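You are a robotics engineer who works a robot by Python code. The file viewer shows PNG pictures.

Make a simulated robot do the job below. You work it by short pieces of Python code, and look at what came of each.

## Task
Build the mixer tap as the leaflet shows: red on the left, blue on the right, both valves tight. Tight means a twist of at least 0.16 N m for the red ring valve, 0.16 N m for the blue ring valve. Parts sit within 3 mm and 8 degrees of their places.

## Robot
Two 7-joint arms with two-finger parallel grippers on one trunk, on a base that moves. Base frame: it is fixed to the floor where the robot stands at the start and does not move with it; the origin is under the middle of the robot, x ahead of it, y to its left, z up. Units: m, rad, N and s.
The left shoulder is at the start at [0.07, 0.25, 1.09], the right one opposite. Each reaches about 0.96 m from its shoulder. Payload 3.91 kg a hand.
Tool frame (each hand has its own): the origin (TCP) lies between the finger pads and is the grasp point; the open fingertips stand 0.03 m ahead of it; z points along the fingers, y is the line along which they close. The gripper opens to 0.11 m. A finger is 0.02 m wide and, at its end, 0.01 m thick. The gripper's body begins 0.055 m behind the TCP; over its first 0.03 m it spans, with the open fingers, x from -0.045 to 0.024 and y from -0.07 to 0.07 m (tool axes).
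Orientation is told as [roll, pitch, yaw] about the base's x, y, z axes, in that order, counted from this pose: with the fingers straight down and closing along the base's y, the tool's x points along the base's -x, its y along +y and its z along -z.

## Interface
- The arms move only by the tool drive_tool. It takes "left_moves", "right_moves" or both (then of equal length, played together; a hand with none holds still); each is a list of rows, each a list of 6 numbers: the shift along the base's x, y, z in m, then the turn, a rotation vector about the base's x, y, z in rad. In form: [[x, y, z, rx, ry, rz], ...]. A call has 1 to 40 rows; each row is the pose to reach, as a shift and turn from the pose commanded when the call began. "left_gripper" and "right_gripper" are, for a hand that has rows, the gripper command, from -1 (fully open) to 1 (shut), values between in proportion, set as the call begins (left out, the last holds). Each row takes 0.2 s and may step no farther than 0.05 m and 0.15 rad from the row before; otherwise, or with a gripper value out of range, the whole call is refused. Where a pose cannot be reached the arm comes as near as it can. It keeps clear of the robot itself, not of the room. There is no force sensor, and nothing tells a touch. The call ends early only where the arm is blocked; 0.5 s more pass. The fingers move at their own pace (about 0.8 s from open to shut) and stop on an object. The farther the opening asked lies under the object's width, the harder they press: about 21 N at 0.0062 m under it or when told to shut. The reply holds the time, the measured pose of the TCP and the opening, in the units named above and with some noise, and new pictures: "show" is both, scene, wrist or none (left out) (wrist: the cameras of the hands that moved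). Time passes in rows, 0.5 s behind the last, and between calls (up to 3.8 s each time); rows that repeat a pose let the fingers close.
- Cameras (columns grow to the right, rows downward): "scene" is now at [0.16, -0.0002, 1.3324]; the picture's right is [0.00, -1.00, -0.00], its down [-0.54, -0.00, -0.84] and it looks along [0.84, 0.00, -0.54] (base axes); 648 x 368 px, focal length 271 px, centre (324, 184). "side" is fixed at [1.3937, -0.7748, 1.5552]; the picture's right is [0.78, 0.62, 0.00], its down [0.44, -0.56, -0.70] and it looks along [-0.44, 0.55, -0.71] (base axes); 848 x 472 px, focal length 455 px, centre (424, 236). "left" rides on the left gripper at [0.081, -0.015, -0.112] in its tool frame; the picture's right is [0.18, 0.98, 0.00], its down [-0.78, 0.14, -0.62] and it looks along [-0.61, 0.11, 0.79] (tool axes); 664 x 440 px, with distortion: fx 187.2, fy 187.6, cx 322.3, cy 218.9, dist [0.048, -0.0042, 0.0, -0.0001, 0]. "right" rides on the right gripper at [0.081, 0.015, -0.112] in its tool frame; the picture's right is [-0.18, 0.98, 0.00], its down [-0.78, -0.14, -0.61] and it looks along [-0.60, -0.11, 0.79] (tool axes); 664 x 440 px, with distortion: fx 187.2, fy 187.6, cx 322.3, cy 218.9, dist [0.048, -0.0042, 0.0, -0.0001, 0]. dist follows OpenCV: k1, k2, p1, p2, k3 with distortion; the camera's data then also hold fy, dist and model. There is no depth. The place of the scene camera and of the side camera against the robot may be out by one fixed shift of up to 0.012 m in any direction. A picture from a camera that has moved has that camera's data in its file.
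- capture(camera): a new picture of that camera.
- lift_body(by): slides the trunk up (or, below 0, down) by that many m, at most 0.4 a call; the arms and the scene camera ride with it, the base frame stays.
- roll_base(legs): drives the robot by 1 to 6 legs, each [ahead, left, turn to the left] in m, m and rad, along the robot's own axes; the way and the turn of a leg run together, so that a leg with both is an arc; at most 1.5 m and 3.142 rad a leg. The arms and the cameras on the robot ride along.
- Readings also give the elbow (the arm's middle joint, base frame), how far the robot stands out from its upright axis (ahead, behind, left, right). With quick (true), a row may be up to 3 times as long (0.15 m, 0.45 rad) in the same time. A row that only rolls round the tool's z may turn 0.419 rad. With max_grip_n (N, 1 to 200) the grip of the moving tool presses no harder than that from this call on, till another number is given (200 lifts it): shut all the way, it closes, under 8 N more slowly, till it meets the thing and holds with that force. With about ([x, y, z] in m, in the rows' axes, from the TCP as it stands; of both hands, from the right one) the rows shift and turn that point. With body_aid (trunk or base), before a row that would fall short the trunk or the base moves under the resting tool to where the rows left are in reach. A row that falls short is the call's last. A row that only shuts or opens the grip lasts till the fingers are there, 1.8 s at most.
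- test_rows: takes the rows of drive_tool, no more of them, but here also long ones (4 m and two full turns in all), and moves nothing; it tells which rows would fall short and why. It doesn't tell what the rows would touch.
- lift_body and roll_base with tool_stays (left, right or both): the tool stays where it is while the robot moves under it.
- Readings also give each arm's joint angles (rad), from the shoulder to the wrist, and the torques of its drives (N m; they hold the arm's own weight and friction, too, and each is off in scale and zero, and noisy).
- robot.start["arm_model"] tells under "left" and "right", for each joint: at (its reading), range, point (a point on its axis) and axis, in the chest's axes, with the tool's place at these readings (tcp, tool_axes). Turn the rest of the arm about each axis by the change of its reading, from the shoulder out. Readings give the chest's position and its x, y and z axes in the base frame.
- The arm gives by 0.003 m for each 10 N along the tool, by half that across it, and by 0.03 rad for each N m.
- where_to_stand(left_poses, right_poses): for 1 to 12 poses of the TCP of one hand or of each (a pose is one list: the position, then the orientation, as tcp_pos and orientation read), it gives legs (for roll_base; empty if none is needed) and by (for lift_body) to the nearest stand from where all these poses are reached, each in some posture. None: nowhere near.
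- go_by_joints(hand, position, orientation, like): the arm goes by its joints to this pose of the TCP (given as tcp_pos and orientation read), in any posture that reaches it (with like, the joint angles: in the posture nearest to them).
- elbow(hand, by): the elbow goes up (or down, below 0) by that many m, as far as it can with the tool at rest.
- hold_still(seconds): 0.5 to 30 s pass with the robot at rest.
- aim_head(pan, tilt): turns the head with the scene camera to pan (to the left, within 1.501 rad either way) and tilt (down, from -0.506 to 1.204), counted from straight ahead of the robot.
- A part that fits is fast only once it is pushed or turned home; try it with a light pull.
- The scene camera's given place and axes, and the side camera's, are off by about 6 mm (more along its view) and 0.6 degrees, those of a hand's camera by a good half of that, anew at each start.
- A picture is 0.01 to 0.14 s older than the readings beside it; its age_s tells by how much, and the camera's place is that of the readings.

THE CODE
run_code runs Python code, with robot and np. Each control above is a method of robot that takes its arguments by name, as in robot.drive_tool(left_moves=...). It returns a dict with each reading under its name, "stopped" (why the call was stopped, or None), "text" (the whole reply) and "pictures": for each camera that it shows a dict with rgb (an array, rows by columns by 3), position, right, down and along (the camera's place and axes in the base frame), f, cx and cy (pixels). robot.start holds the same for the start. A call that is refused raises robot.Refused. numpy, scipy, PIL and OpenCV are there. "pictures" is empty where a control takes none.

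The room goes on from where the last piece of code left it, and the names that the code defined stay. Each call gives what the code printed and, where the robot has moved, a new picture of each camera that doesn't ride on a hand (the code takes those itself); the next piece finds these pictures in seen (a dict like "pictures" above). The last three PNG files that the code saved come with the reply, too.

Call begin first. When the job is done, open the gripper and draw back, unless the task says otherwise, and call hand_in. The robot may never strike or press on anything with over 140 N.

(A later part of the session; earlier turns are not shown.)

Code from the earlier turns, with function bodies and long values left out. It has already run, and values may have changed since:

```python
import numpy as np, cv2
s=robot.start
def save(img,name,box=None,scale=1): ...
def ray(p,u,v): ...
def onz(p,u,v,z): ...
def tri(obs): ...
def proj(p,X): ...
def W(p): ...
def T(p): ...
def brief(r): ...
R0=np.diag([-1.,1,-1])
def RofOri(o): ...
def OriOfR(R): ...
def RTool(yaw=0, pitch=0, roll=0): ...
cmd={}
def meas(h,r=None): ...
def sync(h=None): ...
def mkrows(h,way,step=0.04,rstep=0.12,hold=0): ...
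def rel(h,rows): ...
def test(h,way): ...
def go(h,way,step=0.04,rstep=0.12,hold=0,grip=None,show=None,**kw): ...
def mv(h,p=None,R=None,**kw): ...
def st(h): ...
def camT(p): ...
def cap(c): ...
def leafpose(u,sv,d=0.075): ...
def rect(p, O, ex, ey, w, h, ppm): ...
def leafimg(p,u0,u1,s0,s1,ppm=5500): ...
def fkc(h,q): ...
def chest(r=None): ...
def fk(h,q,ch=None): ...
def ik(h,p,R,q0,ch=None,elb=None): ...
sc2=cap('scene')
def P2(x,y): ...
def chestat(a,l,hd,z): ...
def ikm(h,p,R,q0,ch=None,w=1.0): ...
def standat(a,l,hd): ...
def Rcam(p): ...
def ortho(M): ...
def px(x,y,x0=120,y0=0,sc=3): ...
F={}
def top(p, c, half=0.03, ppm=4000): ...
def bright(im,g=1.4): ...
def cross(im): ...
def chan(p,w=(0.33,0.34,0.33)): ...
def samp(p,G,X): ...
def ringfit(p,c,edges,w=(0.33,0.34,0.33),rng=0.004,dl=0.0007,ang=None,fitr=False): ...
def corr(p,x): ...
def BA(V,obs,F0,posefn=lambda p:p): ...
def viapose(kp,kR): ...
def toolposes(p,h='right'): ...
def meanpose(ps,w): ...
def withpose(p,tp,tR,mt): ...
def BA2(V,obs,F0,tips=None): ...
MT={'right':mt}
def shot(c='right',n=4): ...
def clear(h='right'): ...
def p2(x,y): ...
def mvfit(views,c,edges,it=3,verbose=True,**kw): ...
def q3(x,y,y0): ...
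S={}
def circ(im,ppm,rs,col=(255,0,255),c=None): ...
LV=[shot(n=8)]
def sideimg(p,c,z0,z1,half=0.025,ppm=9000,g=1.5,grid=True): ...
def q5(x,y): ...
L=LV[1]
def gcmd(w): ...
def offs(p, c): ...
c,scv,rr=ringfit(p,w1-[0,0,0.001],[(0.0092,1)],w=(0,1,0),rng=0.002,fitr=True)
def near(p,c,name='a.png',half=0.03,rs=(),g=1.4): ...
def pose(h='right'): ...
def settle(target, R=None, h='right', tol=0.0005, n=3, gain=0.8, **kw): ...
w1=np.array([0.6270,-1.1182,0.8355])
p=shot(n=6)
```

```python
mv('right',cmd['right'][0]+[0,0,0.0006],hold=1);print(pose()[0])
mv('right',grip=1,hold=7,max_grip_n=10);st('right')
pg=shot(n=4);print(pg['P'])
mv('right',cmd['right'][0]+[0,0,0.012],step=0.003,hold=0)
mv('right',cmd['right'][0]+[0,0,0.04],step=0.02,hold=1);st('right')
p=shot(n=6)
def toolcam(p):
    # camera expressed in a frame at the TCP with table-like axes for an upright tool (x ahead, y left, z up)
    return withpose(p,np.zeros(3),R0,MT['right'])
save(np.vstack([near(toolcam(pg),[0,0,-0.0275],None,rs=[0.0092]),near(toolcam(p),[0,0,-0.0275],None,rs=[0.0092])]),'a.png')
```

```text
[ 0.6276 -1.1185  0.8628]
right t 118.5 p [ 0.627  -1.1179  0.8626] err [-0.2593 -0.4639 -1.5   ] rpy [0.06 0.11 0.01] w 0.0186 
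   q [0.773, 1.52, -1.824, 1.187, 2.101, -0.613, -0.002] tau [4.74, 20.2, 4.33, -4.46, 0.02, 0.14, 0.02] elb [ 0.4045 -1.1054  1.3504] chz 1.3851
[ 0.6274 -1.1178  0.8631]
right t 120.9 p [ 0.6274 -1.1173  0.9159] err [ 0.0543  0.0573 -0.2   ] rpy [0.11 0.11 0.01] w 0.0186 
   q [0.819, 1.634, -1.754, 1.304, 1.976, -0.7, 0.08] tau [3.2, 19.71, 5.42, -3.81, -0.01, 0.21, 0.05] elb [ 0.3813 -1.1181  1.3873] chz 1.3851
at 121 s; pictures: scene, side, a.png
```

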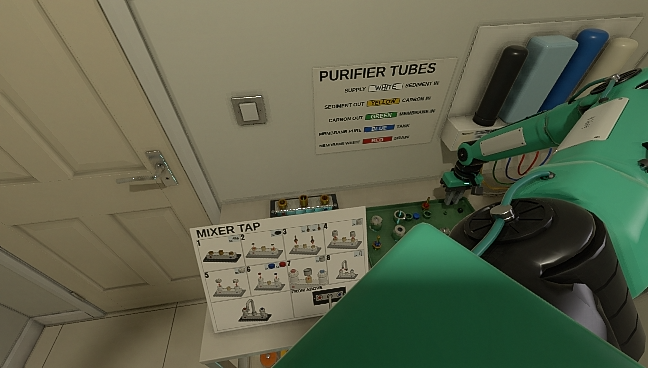

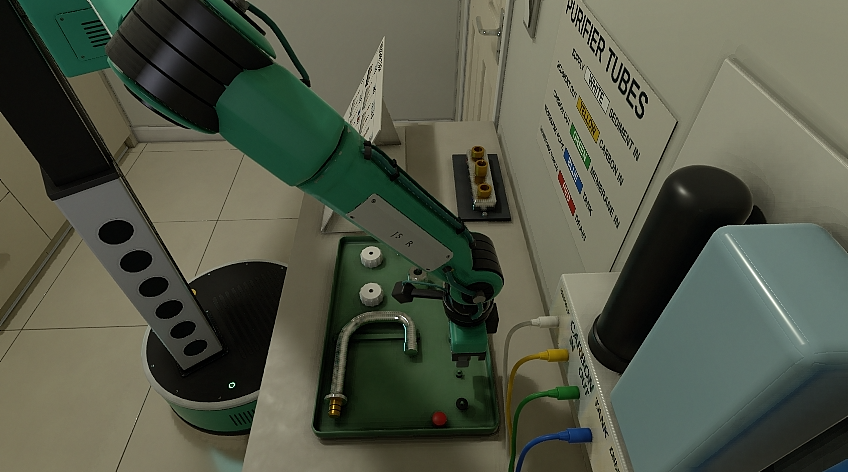

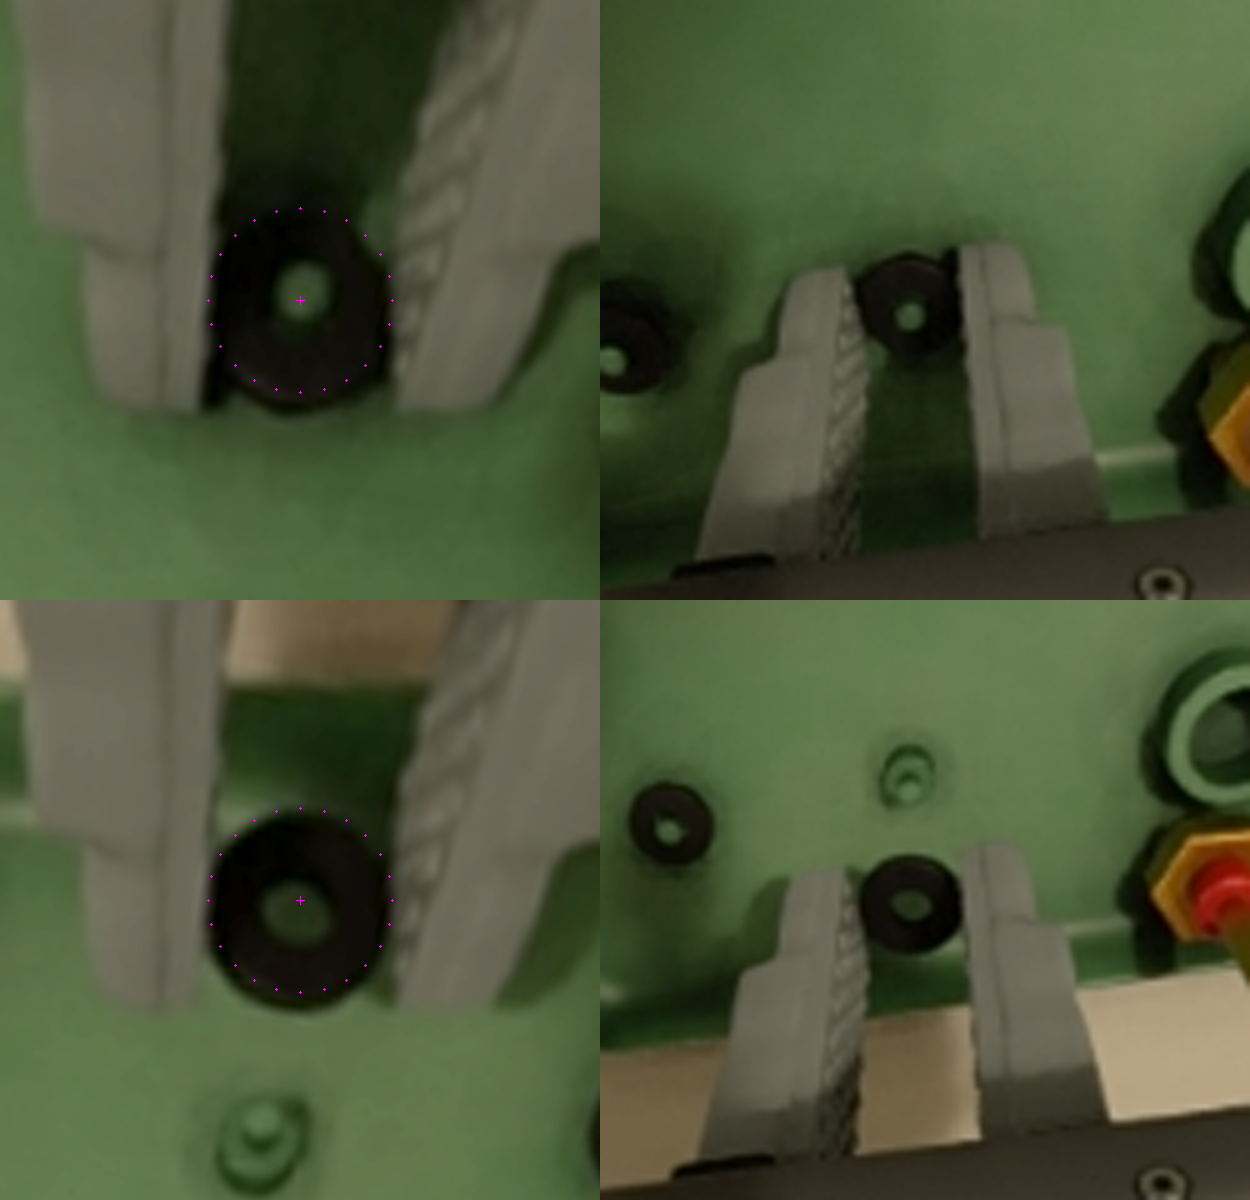

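```python
def carry(to,z=0.99,R=None,zend=None,**kw):
    p0=cmd['right'][0];way=[([p0[0],p0[1],z],None)]
    if (p0[1]<-0.8)!=(to[1]<-0.8):
        way.append(([0.665,-0.80,z],R))
    way.append(([to[0],to[1],z],R))
    if zend is not None: way.append(([to[0],to[1],zend],None))
    return go('right',way,hold=2,**kw)
S['r'][2]=S['b'][2]=0.882
carry(S['r'],zend=0.948);st('right');print(clear())
p=shot(n=6)
c,scv,rr=ringfit(p,S['r'],[(0.01,1)],w=(1,0,0),rng=0.002,fitr=True);print(c,scv,rr,offs(p,c))
_=near(p,c,rs=[0.01,0.0155])
```

```text
right t 126.0 p [ 0.7244 -0.5404  0.9481] err [0.6244 1.977  0.1   ] rpy [-0.11 -0.06 -0.05] w 0.0186 
   q [1.134, 0.75, -1.477, 1.189, 1.342, -1.262, 1.066] tau [24.42, 5.99, 8.47, 0.23, 0.08, 0.11, -0.03] elb [ 0.532  -0.8414  1.2577] chz 1.3845
0.1609520258004258
[ 0.7226 -0.5417  0.882 ] 0.16587639465844728 [np.float64(0.009756312902189077)] [ -1.8817  -0.4784 -66.2168]
at 126 s; pictures: scene, side, a.png
```

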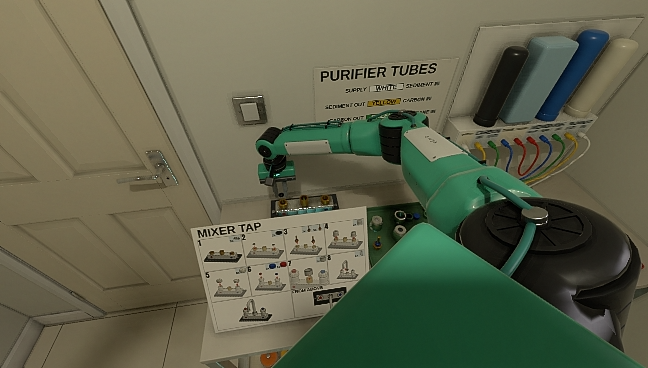

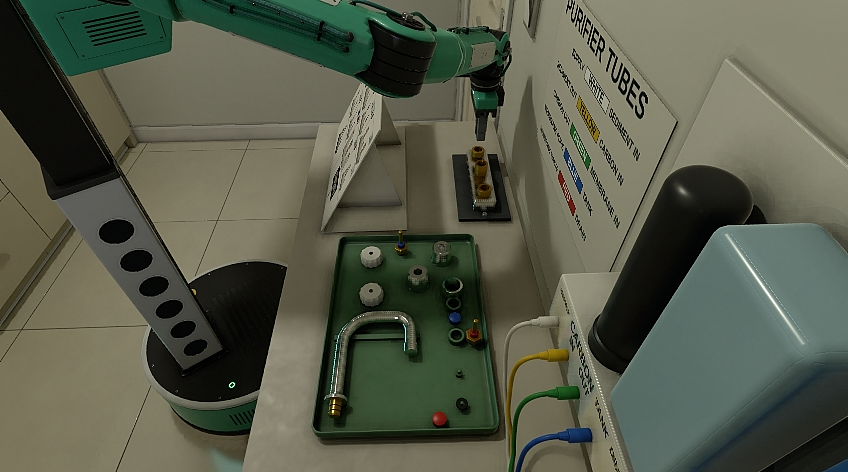

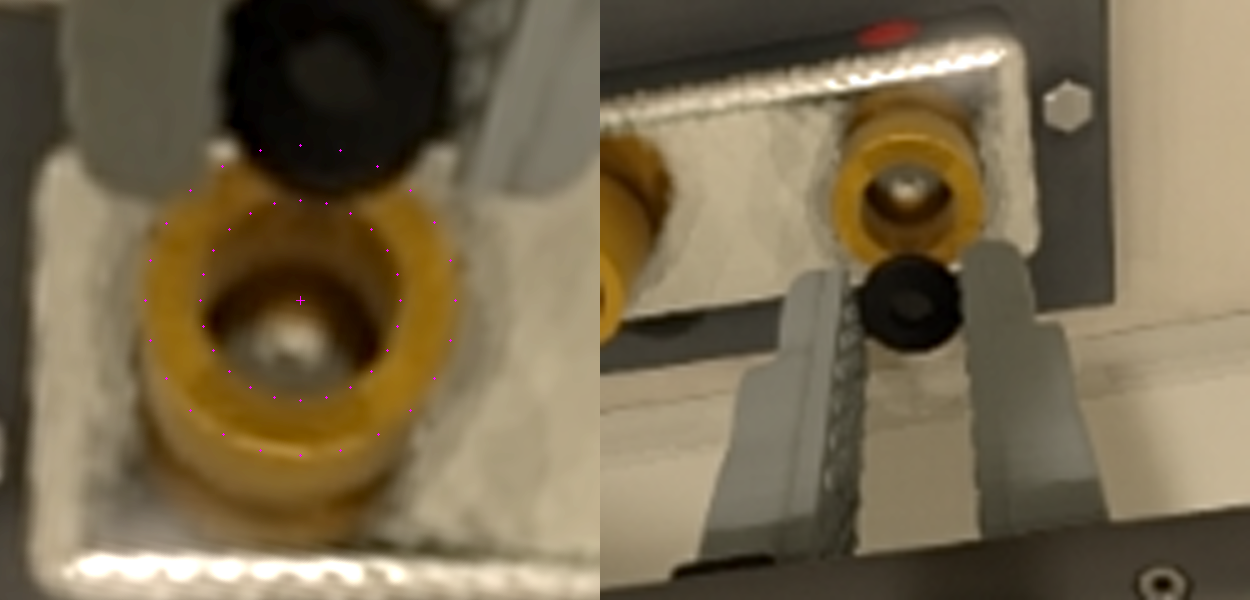

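```python
mv('right',cmd['right'][0]+[-0.0015,-0.0005,-0.030],step=0.01,hold=2);st('right')
p=shot(n=6);print(p['P'])
def rimfit(p,c):
    # near arc of the bore's edge, visible between the fingers
    a,_,_=ringfit(p,c,[(0.0099,1)],w=(1,0,-1),rng=0.002,ang=np.arange(125,236,5))
    return a
c=rimfit(p,S['r']);print(c,offs(p,c))
_=near(p,c,rs=[0.01,0.0155])
```

```text
right t 127.5 p [ 0.7235 -0.5434  0.9184] err [ 1.2945 -0.4964  0.4   ] rpy [-0.11 -0.06 -0.05] w 0.0186 
   q [1.112, 0.728, -1.51, 1.141, 1.347, -1.204, 1.052] tau [23.84, 5.79, 8.34, -0.16, 0.11, 0.19, 0.0] elb [ 0.5293 -0.8345  1.2477] chz 1.3838
[ 0.7234 -0.5434  0.9182]
[ 0.7265 -0.5443  0.882 ] [  3.0564  -0.8198 -36.2396]
at 128 s; pictures: scene, side, a.png
```

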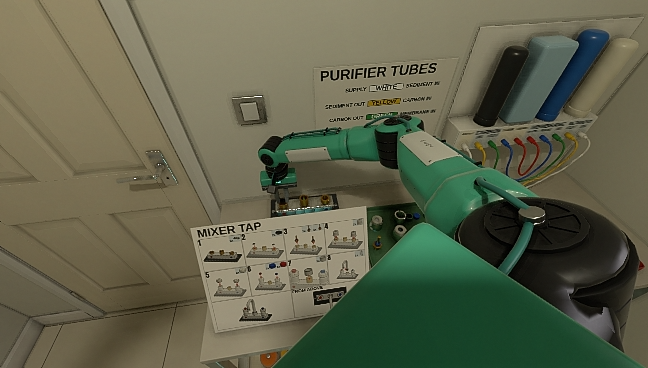

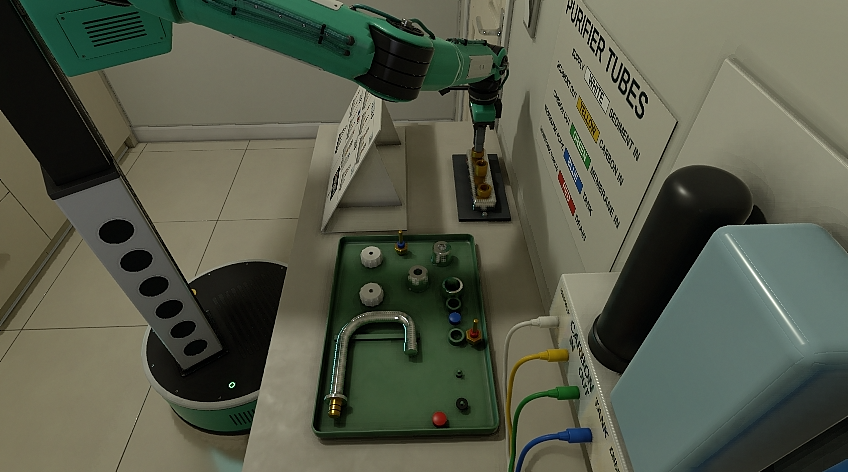

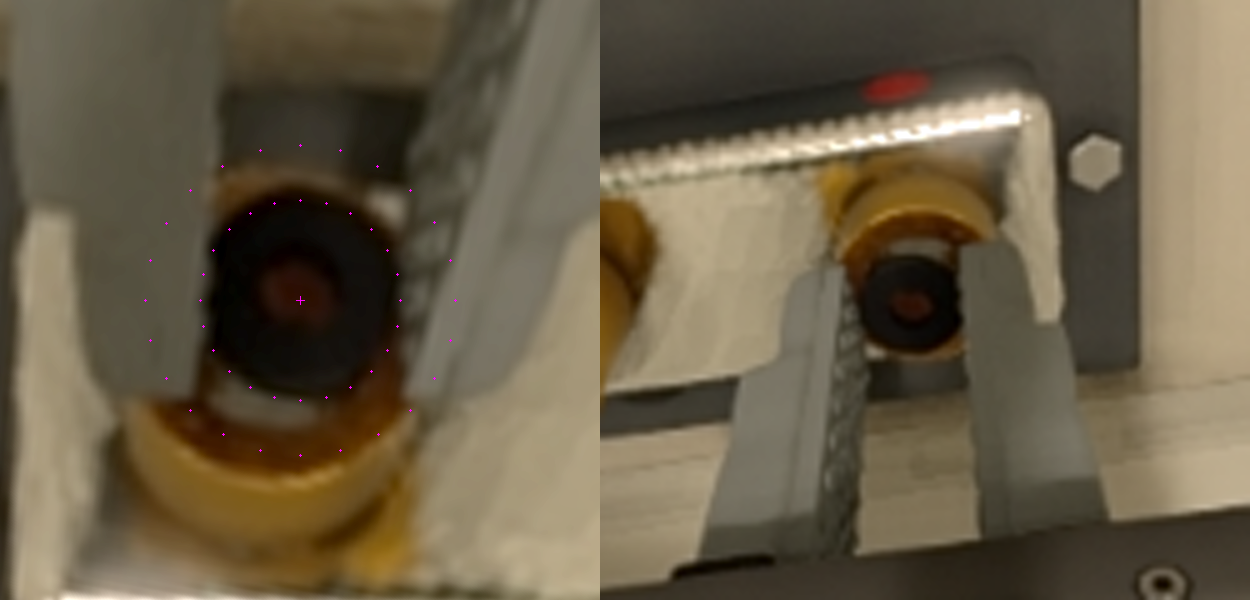

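```python
def viamid(p,k):
    c,scv,rr=ringfit(p,S['m'],[(0.0108,1)],w=(1,0,0),rng=0.0028)
    return S[k]+(c-S['m'])
c=viamid(p,'r');print(c,offs(p,c))
save(np.hstack([circ(cross(bright(top(p,c,0.025,12000),1.5)),12000,[0.01,0.0155]),circ(cross(bright(top(p,c-S['r']+S['m'],0.025,12000),1.5)),12000,[0.0108,0.015])]),'a.png')
```

```text
[ 0.7237 -0.5422  0.882 ] [  0.2824   1.2902 -36.2396]
at 128 s; pictures: a.png
```

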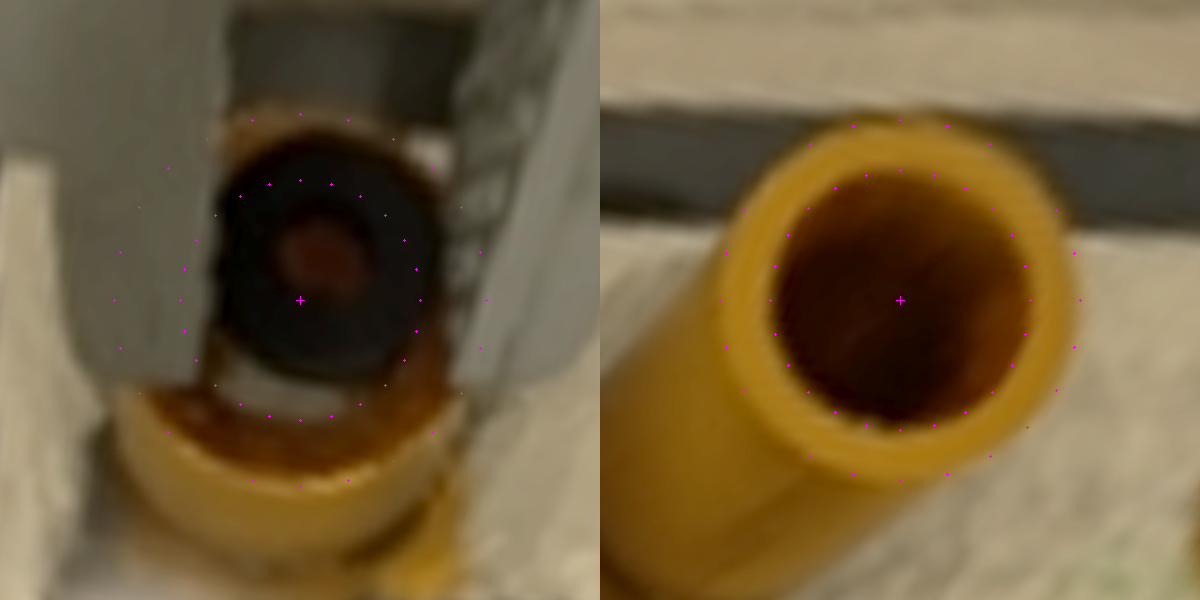

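```python
def servo(k,zt,inhand=(0,0),n=4,tol=0.00035,tolz=0.0005,verbose=True,fit=None):
    for i in range(n+1):
        p=shot(n=3);c=(fit or viamid)(p,k);e=np.r_[c[:2]-p['P'][:2]-np.array(inhand),zt-p['P'][2]]
        if verbose:print('servo',e*1000,p['P'],c)
        if (np.abs(e[:2]).max()<tol and abs(e[2])<tolz) or i==n:break
        mv('right',cmd['right'][0]+e*[0.85,0.85,1],step=0.004,hold=2)
    return p,c
p,c=servo('r',0.9145,(-0.0002,0.0001))
p,c=servo('r',0.9124,(-0.0002,0.0001),n=2);st('right')
_=near(p,c,rs=[0.01,0.0155])
```

```text
servo [ 0.482   1.1873 -3.7396] [ 0.7234 -0.5434  0.9182] [ 0.7237 -0.5422  0.882 ]
servo [ 0.066  -0.1011 -0.2425] [ 0.7227 -0.5427  0.9147] [ 0.7226 -0.5427  0.882 ]
servo [ 0.063  -0.1026 -2.3425] [ 0.7227 -0.5427  0.9147] [ 0.7225 -0.5427  0.882 ]
servo [ 0.3582  0.5243 -0.9678] [ 0.7226 -0.5423  0.9134] [ 0.7227 -0.5417  0.882 ]
servo [ 0.0219  0.5135 -0.3135] [ 0.7231 -0.5421  0.9127] [ 0.7229 -0.5415  0.882 ]
right t 129.7 p [ 0.7223 -0.5423  0.9137] err [-0.766 -0.76   2.75 ] rpy [-0.23 -0.06  0.01] w 0.0186 
   q [1.105, 0.716, -1.508, 1.122, 1.346, -1.199, 1.045] tau [22.59, 4.44, 7.55, 0.42, 0.2, 0.51, 0.0] elb [ 0.528  -0.8288  1.2455] chz 1.3839
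at 130 s; pictures: scene, side, a.png
```

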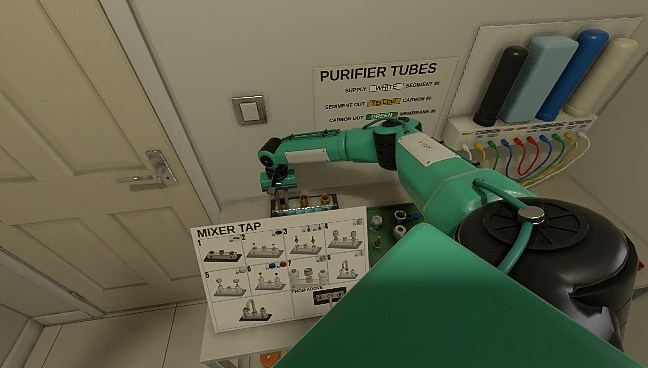

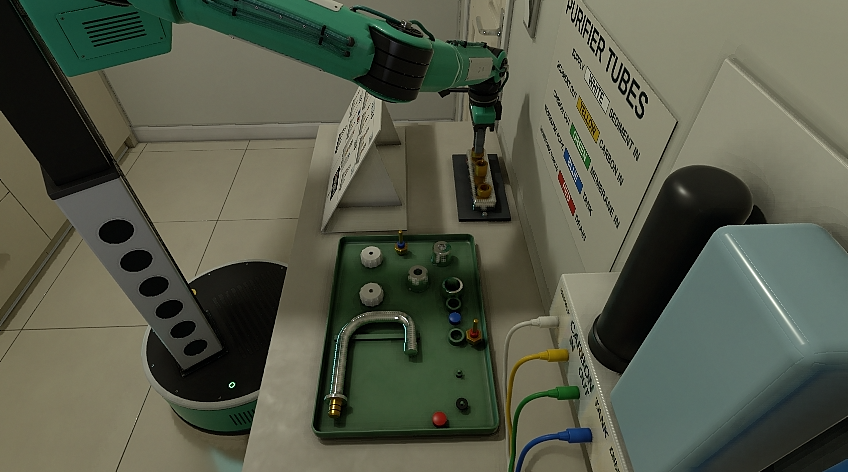

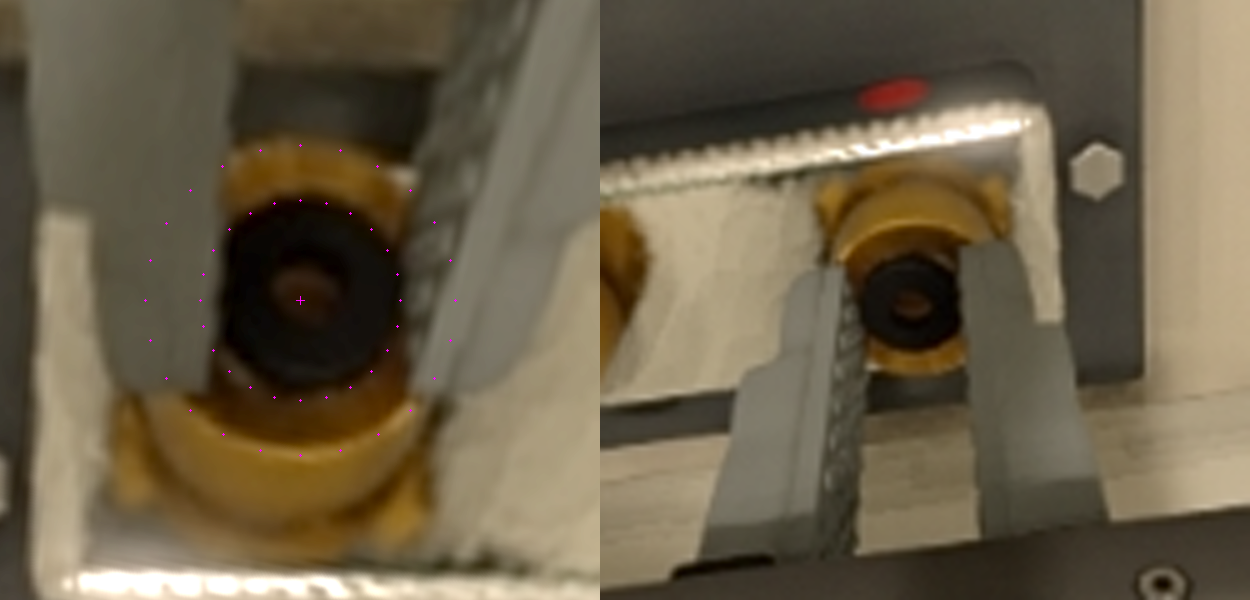

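```python
mv('right',cmd['right'][0]+[0,0,0.0035],hold=2)
p,c=servo('r',0.9145,(-0.0002,0.0001),tol=0.0003,tolz=0.0008);st('right')
mv('right',cmd['right'][0]+[0,0,-0.0015],hold=2);st('right')
p=shot(n=4);c=viamid(p,'r');print(offs(p,c));im1=near(p,c,None,rs=[0.01,0.0155])
save(im1,'a.png')
```

```text
servo [ 0.255  -0.258  -0.2864] [ 0.7236 -0.5414  0.9148] [ 0.7236 -0.5416  0.882 ]
right t 130.5 p [ 0.7235 -0.5415  0.9146] err [0.4474 0.0448 0.15  ] rpy [-0.06 -0.06  0.01] w 0.0186 
   q [1.107, 0.721, -1.506, 1.131, 1.346, -1.201, 1.049] tau [24.53, 6.18, 8.15, 0.11, 0.08, 0.08, -0.04] elb [ 0.5294 -0.8318  1.2453] chz 1.3838
right t 131.2 p [ 0.7238 -0.5416  0.913 ] err [ 0.7405 -0.074   0.05  ] rpy [-0.06 -0.06  0.01] w 0.0186 
   q [1.105, 0.717, -1.506, 1.126, 1.346, -1.199, 1.045] tau [23.96, 6.56, 7.97, 0.16, 0.06, 0.16, 0.0] elb [ 0.5285 -0.8309  1.243 ] chz 1.3838
[ -0.398    0.2164 -30.944 ]
at 131 s; pictures: scene, side, a.png
```

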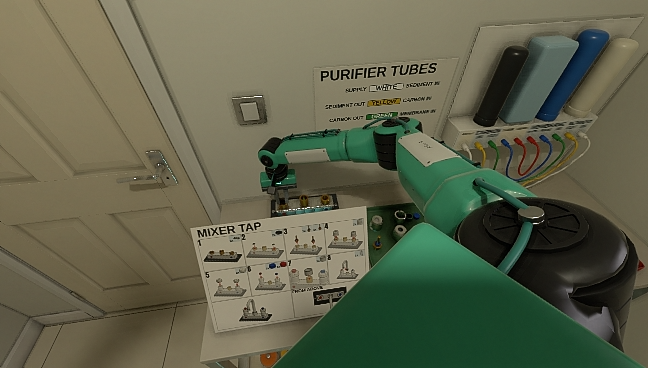

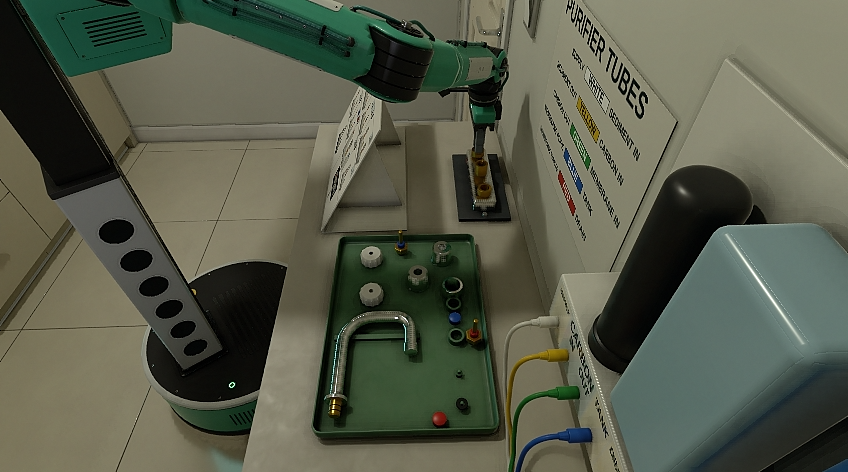

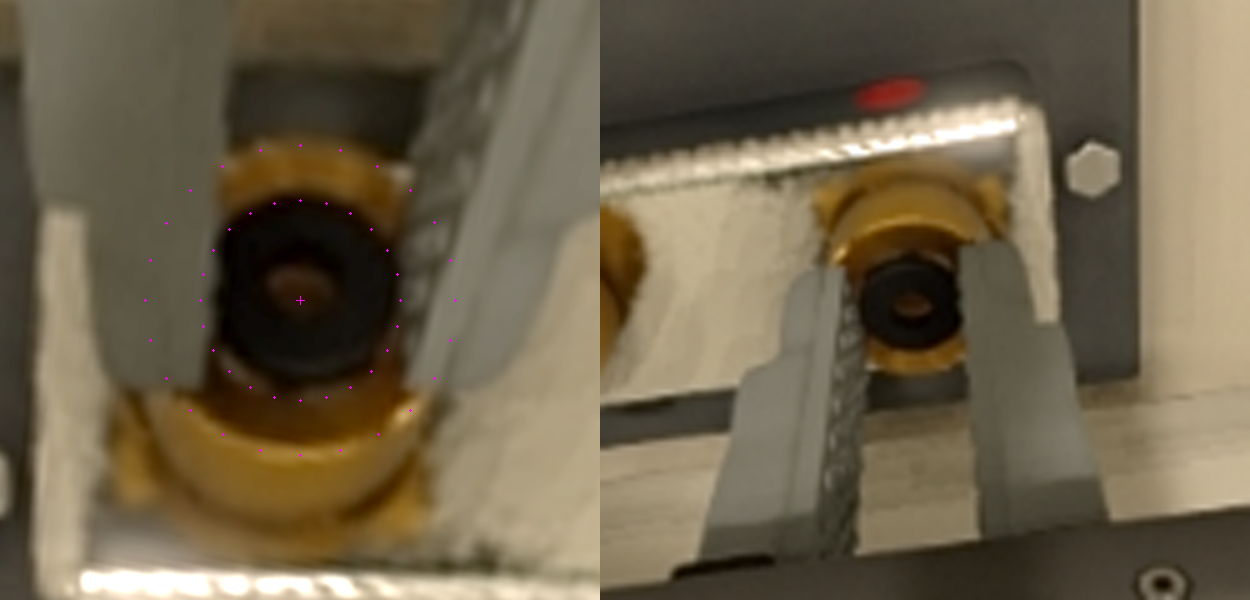

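```python
mv('right',cmd['right'][0]+[0,0,-0.0006],hold=2);st('right')
mv('right',grip=gcmd(0.024),hold=5);st('right')
p=shot(n=4);c=viamid(p,'r');im1=near(p,c,None,rs=[0.01,0.0155])
go('right',[(cmd['right'][0]+[0,0,0.03],None)],step=0.015)
go('right',[([0.745,-0.545,0.96],RTool(0,14))],hold=2,grip=gcmd(0.05));st('right')
p=shot(n=8);im2=np.hstack([bright(top(p,S['r'],0.02,15000),2.2),cv2.resize(bright(p['rgb'][60:180,260:390],1.5),(650,600),interpolation=cv2.INTER_CUBIC)])
save(np.vstack([im1,im2]),'a.png')
```

```text
right t 131.9 p [ 0.7237 -0.5417  0.913 ] err [ 0.6755 -0.15    0.65  ] rpy [-0.06 -0.06  0.01] w 0.0186 
   q [1.105, 0.717, -1.506, 1.126, 1.346, -1.199, 1.045] tau [24.22, 6.03, 7.92, 0.15, 0.04, 0.17, 0.02] elb [ 0.5285 -0.8309  1.243 ] chz 1.3838
right t 133.5 p [ 0.7227 -0.5404  0.9125] err [-0.3463  1.1172  0.15  ] rpy [-0.11 -0.06  0.01] w 0.0238 
   q [1.103, 0.717, -1.506, 1.124, 1.346, -1.201, 1.044] tau [24.07, 6.13, 8.02, 0.06, 0.06, 0.14, 0.04] elb [ 0.5305 -0.8298  1.2464] chz 1.3838
STOPPED stopped in row 4 (right hand): the arm was blocked; the commanded pose is now the measured one
right t 135.6 p [ 0.7397 -0.545   0.9564] err [0. 0. 0.] rpy [ 0.06 11.52  0.07] w 0.0497 
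   q [1.154, 0.667, -1.429, 0.939, 1.532, -1.408, 0.846] tau [25.77, 4.89, 7.31, -0.18, 0.18, -0.11, 0.04] elb [ 0.5365 -0.8083  1.255 ] chz 1.3845
at 136 s; pictures: scene, side, a.png
```

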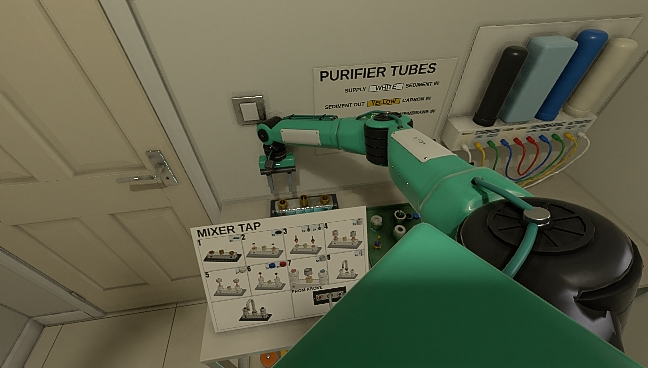

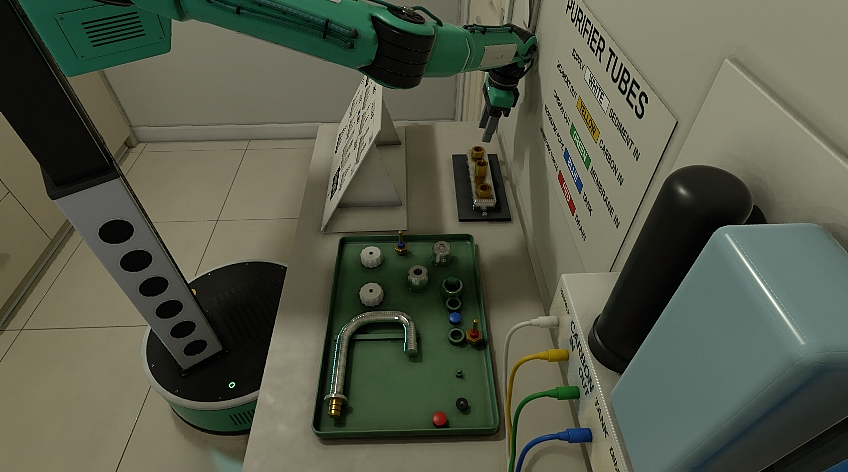

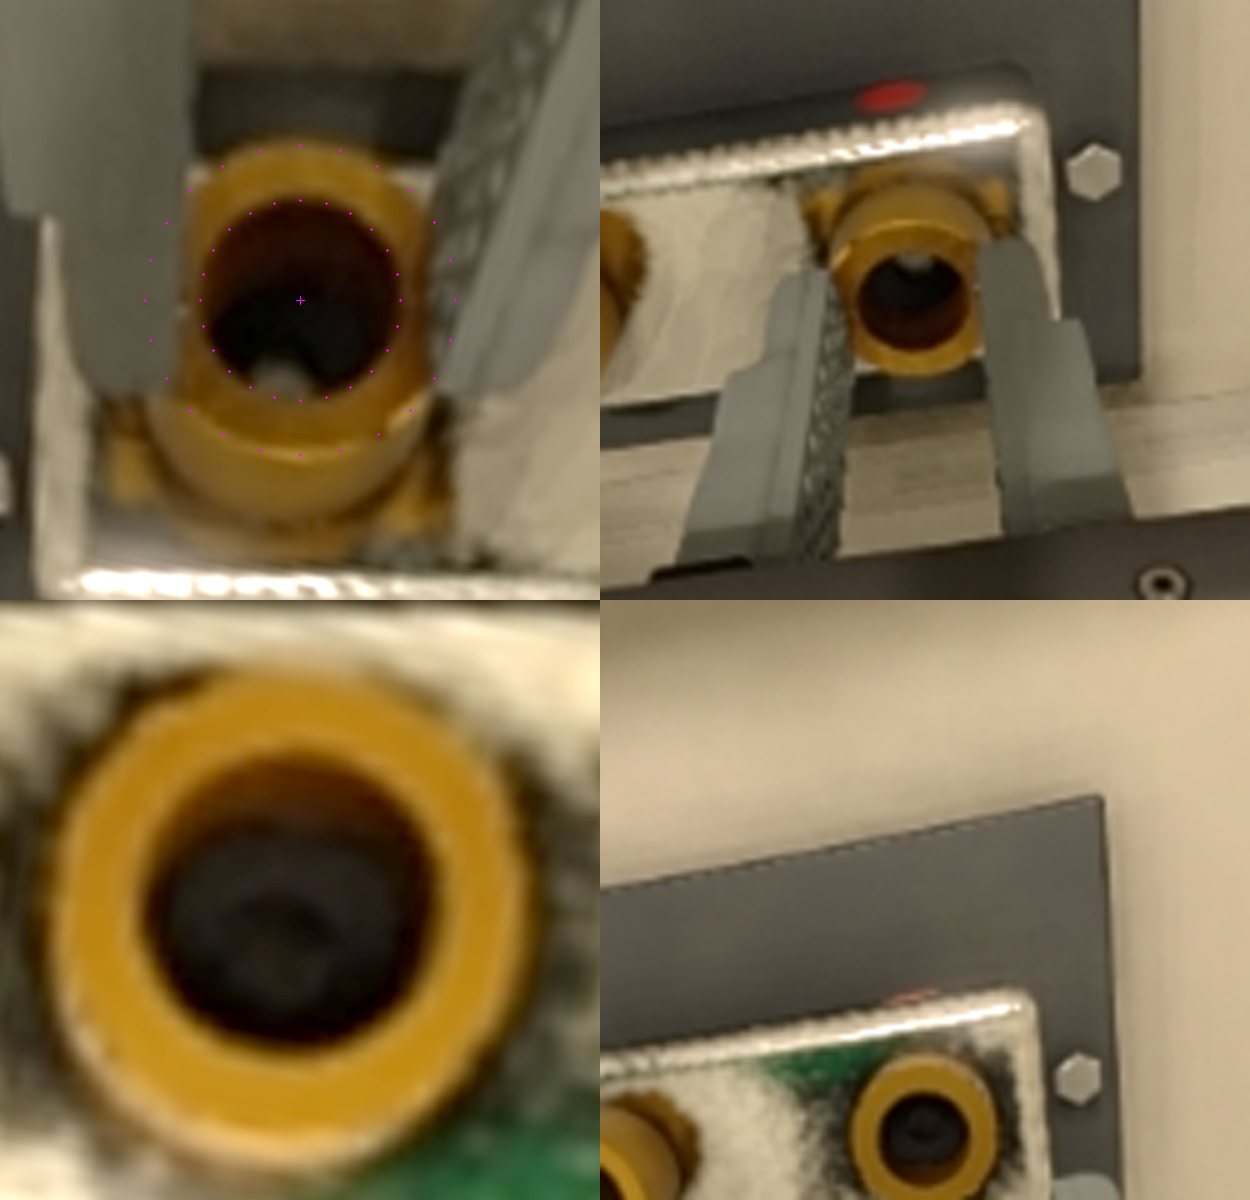

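```python
go('right',[([0.715,-0.55,0.965],RTool(0))],hold=2,step=0.015);st('right')
sc3=shot('scene',4)
print('switch',[ (lambda o,d:o+d*(0.81-o[0])/d[0])(*ray(sc2,u,v)) for u,v in[(276,53),(303,53),(303,81),(277,81)]])
o=camT(s['pictures']['scene'])
def wallimg(p): return bright(rect(p,[0.805,-0.38,1.25],[0,-1,0],[0,0,-1],0.2,0.2,2000),1.2)
save(np.hstack([wallimg(o),wallimg(sc2),wallimg(sc3)]),'a.png')
print(top(p,S['r']).shape)
# depth of the washer's far edge in the bore
save(np.hstack([circ(cross(bright(top(p,S['r']-[0,0,dz],0.015,13000),2.6)),13000,[0.0093,0.0035]) for dz in(0.010,0.013,0.016)]),'b.png')
```

```text
right t 136.8 p [ 0.7164 -0.5496  0.9646] err [ 1.377   0.3599 -0.4   ] rpy [0.06 0.23 0.12] w 0.0497 
   q [1.147, 0.796, -1.471, 1.267, 1.347, -1.288, 1.093] tau [23.82, 5.64, 8.82, 0.13, 0.15, 0.05, 0.01] elb [ 0.5337 -0.8562  1.2636] chz 1.3835
switch [array([ 0.81  , -0.4525,  1.2318]), array([ 0.81  , -0.5377,  1.2317]), array([ 0.81  , -0.5333,  1.144 ]), array([ 0.81  , -0.4458,  1.1441])]
(240, 240, 3)
at 137 s; pictures: scene, side, a.png, b.png
```

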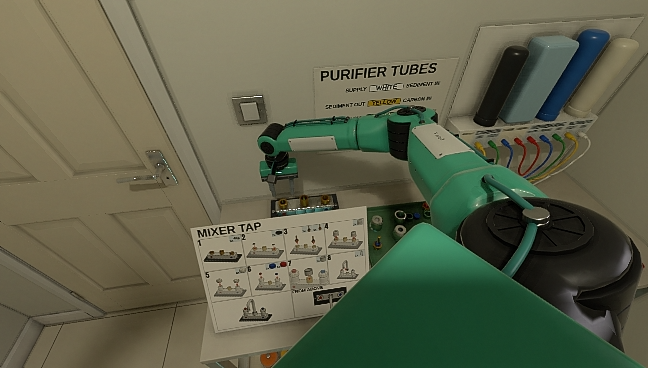

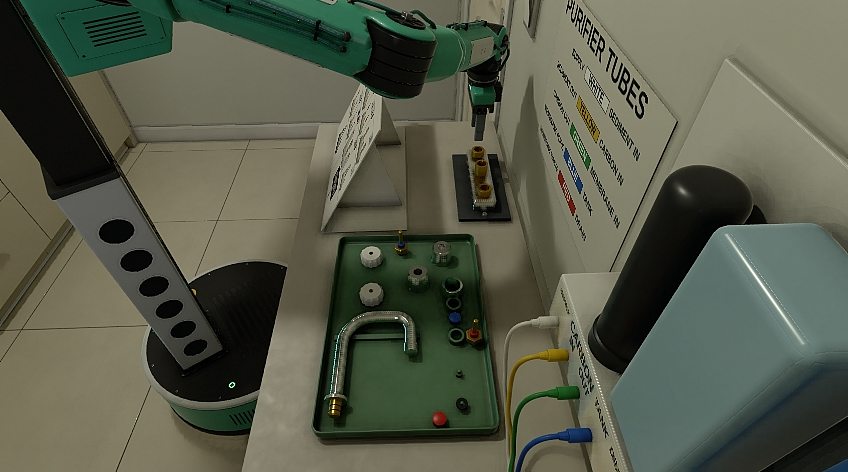

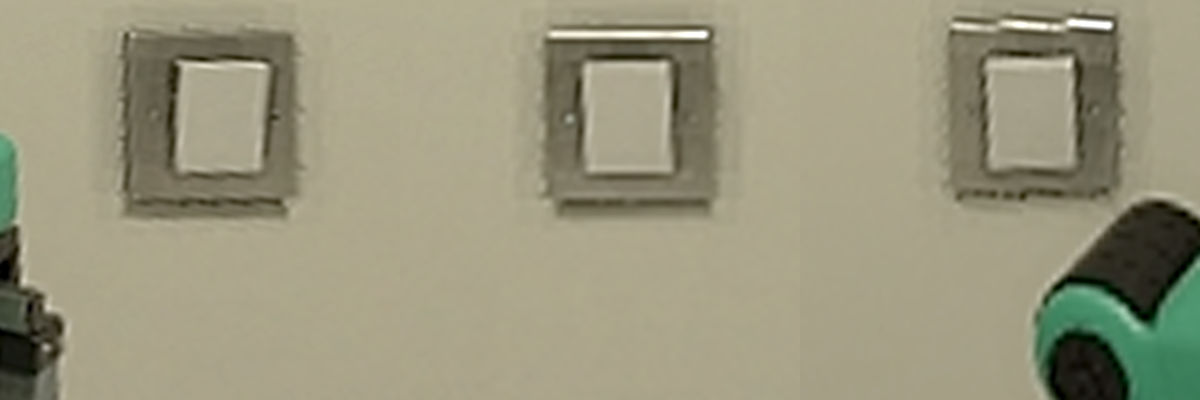

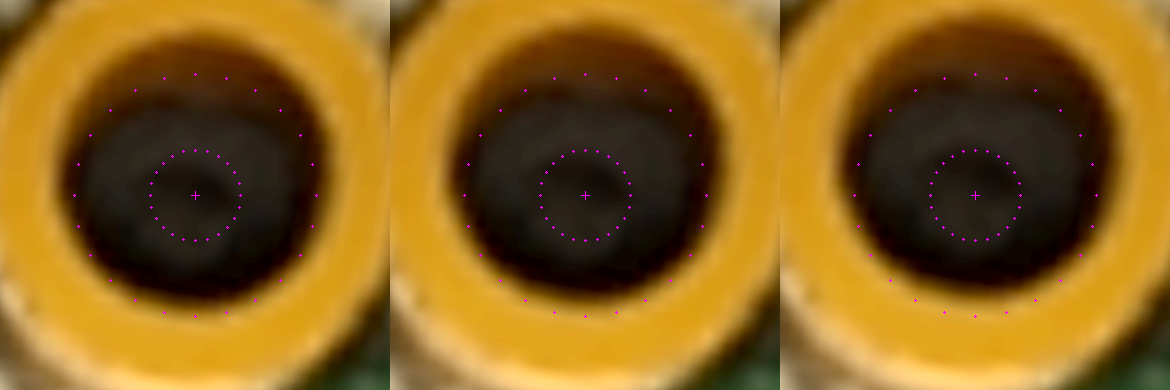

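```python
w2=np.array([0.6266,-1.1727,0.8355])
mv('right',[0.70,-0.58,0.98],grip=gcmd(0.03))
carry(w2,zend=0.885);st('right')
def fitw(p,k):
    # washer: silhouette centre lies at mid thickness
    c,_,_=ringfit(p,np.array([k[0],k[1],0.834]),[(0.0097,1)],w=(0,1,0),rng=0.002,ang=np.r_[np.arange(100,261,5),np.arange(-40,41,10)]);return c
p,c=servo(w2,0.870,fit=fitw,n=2,tol=0.0006,tolz=0.001)
p,c=servo(w2,0.8628,fit=fitw,n=3,tol=0.0005,tolz=0.0004);st('right')
_=near(p,c+[0,0,0.0015],rs=[0.0093])
```

```text
right t 143.2 p [ 0.6261 -1.174   0.885 ] err [-0.5339 -1.2747  0.    ] rpy [0.06 0.17 0.12] w 0.0302 
   q [0.777, 1.562, -1.855, 1.096, 2.269, -0.668, -0.211] tau [2.98, 20.23, 3.83, -5.6, 0.11, 0.08, -0.02] elb [ 0.3947 -1.1124  1.3602] chz 1.3799
servo [ -0.8042   0.3258 -15.1089] [ 0.6262 -1.1735  0.8851] [ 0.6253 -1.1732  0.834 ]
servo [-0.1139 -0.7737  0.1163] [ 0.6262 -1.1724  0.8699] [ 0.6261 -1.1732  0.834 ]
servo [ 0.0936  0.5733 -0.0607] [ 0.6255 -1.1738  0.8701] [ 0.6256 -1.1733  0.834 ]
servo [ 0.0919  0.5796 -7.2607] [ 0.6255 -1.1738  0.8701] [ 0.6256 -1.1733  0.834 ]
servo [-0.6058 -0.5308 -0.2474] [ 0.6265 -1.1728  0.863 ] [ 0.6259 -1.1733  0.834 ]
servo [ 0.0603 -0.1501  0.5202] [ 0.6255 -1.1725  0.8623] [ 0.6255 -1.1727  0.834 ]
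servo [ 0.1308 -0.2653  0.3719] [ 0.6255 -1.1725  0.8624] [ 0.6256 -1.1728  0.834 ]
right t 147.5 p [ 0.6254 -1.173   0.8618] err [-0.0096  0.1345 -1.2196] rpy [0.06 0.23 0.12] w 0.0302 
   q [0.824, 1.497, -1.981, 1.033, 2.382, -0.628, -0.279] tau [4.38, 19.81, 3.1, -5.58, 0.03, 0.1, 0.01] elb [ 0.4094 -1.094   1.3448] chz 1.3842
at 148 s; pictures: scene, side, a.png
```

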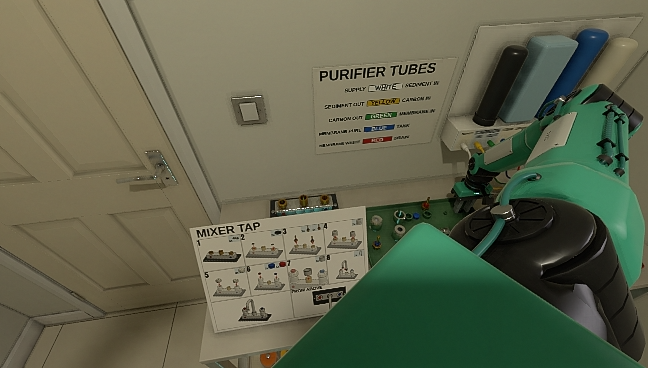

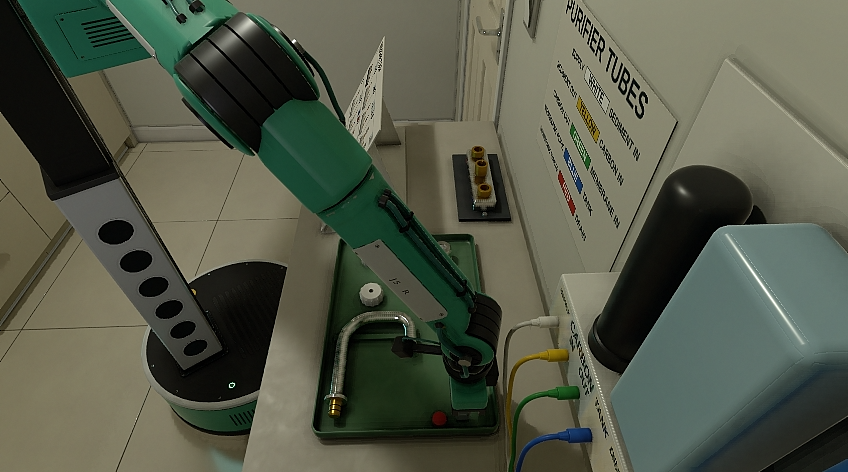

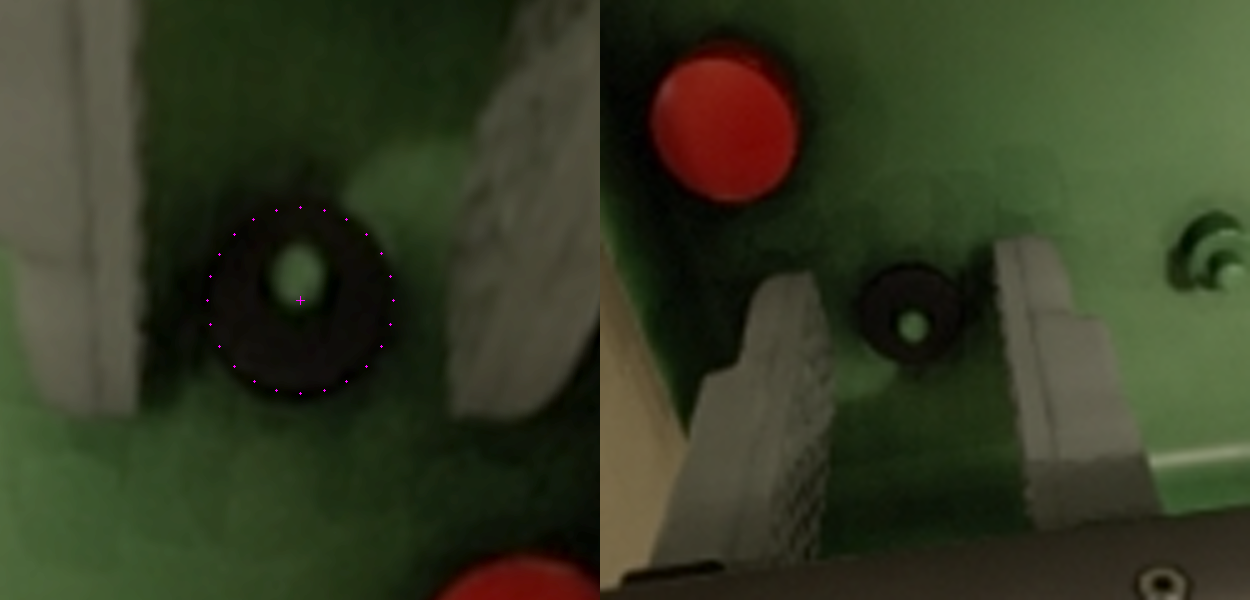

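```python
mv('right',cmd['right'][0]+[0.0009,0,0],hold=2);print(pose()[0])
mv('right',grip=1,hold=7,max_grip_n=10);st('right')
mv('right',cmd['right'][0]+[0,0,0.012],step=0.003,hold=0)
mv('right',cmd['right'][0]+[0,0,0.04],step=0.02,hold=1);st('right')
im1=near(toolcam(shot(n=6)),[0,0,-0.0275],None,rs=[0.0093],g=1.8)
carry(S['b'],zend=0.948);st('right')
p=shot(n=6)
c,scv,rr=ringfit(p,S['b'],[(0.01,1)],w=(1,0,0),rng=0.002,fitr=True);print(c,scv,rr,offs(p,c),viamid(p,'b'))
save(np.vstack([im1,near(p,c,None,rs=[0.01,0.0155])]),'a.png')
```

```text
[ 0.6262 -1.1731  0.8627]
right t 150.6 p [ 0.6272 -1.1727  0.8647] err [0.9122 0.4197 1.6804] rpy [0.06 0.23 0.12] w 0.0185 
   q [0.824, 1.496, -1.979, 1.026, 2.384, -0.634, -0.283] tau [4.23, 19.51, 3.19, -5.56, 0.05, 0.28, 0.0] elb [ 0.4092 -1.0974  1.3449] chz 1.3842
right t 152.9 p [ 0.6271 -1.1737  0.9145] err [ 0.7728 -0.5133 -0.5196] rpy [0.06 0.23 0.12] w 0.0185 
   q [0.895, 1.623, -1.899, 1.157, 2.173, -0.712, -0.152] tau [2.57, 18.9, 4.63, -4.82, -0.06, 0.22, 0.04] elb [ 0.3801 -1.1197  1.3768] chz 1.3842
right t 157.3 p [ 0.7191 -0.6918  0.9486] err [-2.3416  0.2893  0.6   ] rpy [0.06 0.23 0.12] w 0.0185 
   q [1.061, 1.061, -1.468, 1.384, 1.388, -1.19, 0.949] tau [19.13, 9.93, 8.79, -0.15, 0.13, 0.08, -0.03] elb [ 0.5038 -0.9592  1.2806] chz 1.3831
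[ 0.7169 -0.6915  0.882 ] 0.16255669125625685 [np.float64(0.00794550365731021)] [ -3.6365   0.0329 -66.2926] [ 0.7207 -0.692   0.882 ]
at 157 s; pictures: scene, side, a.png
```

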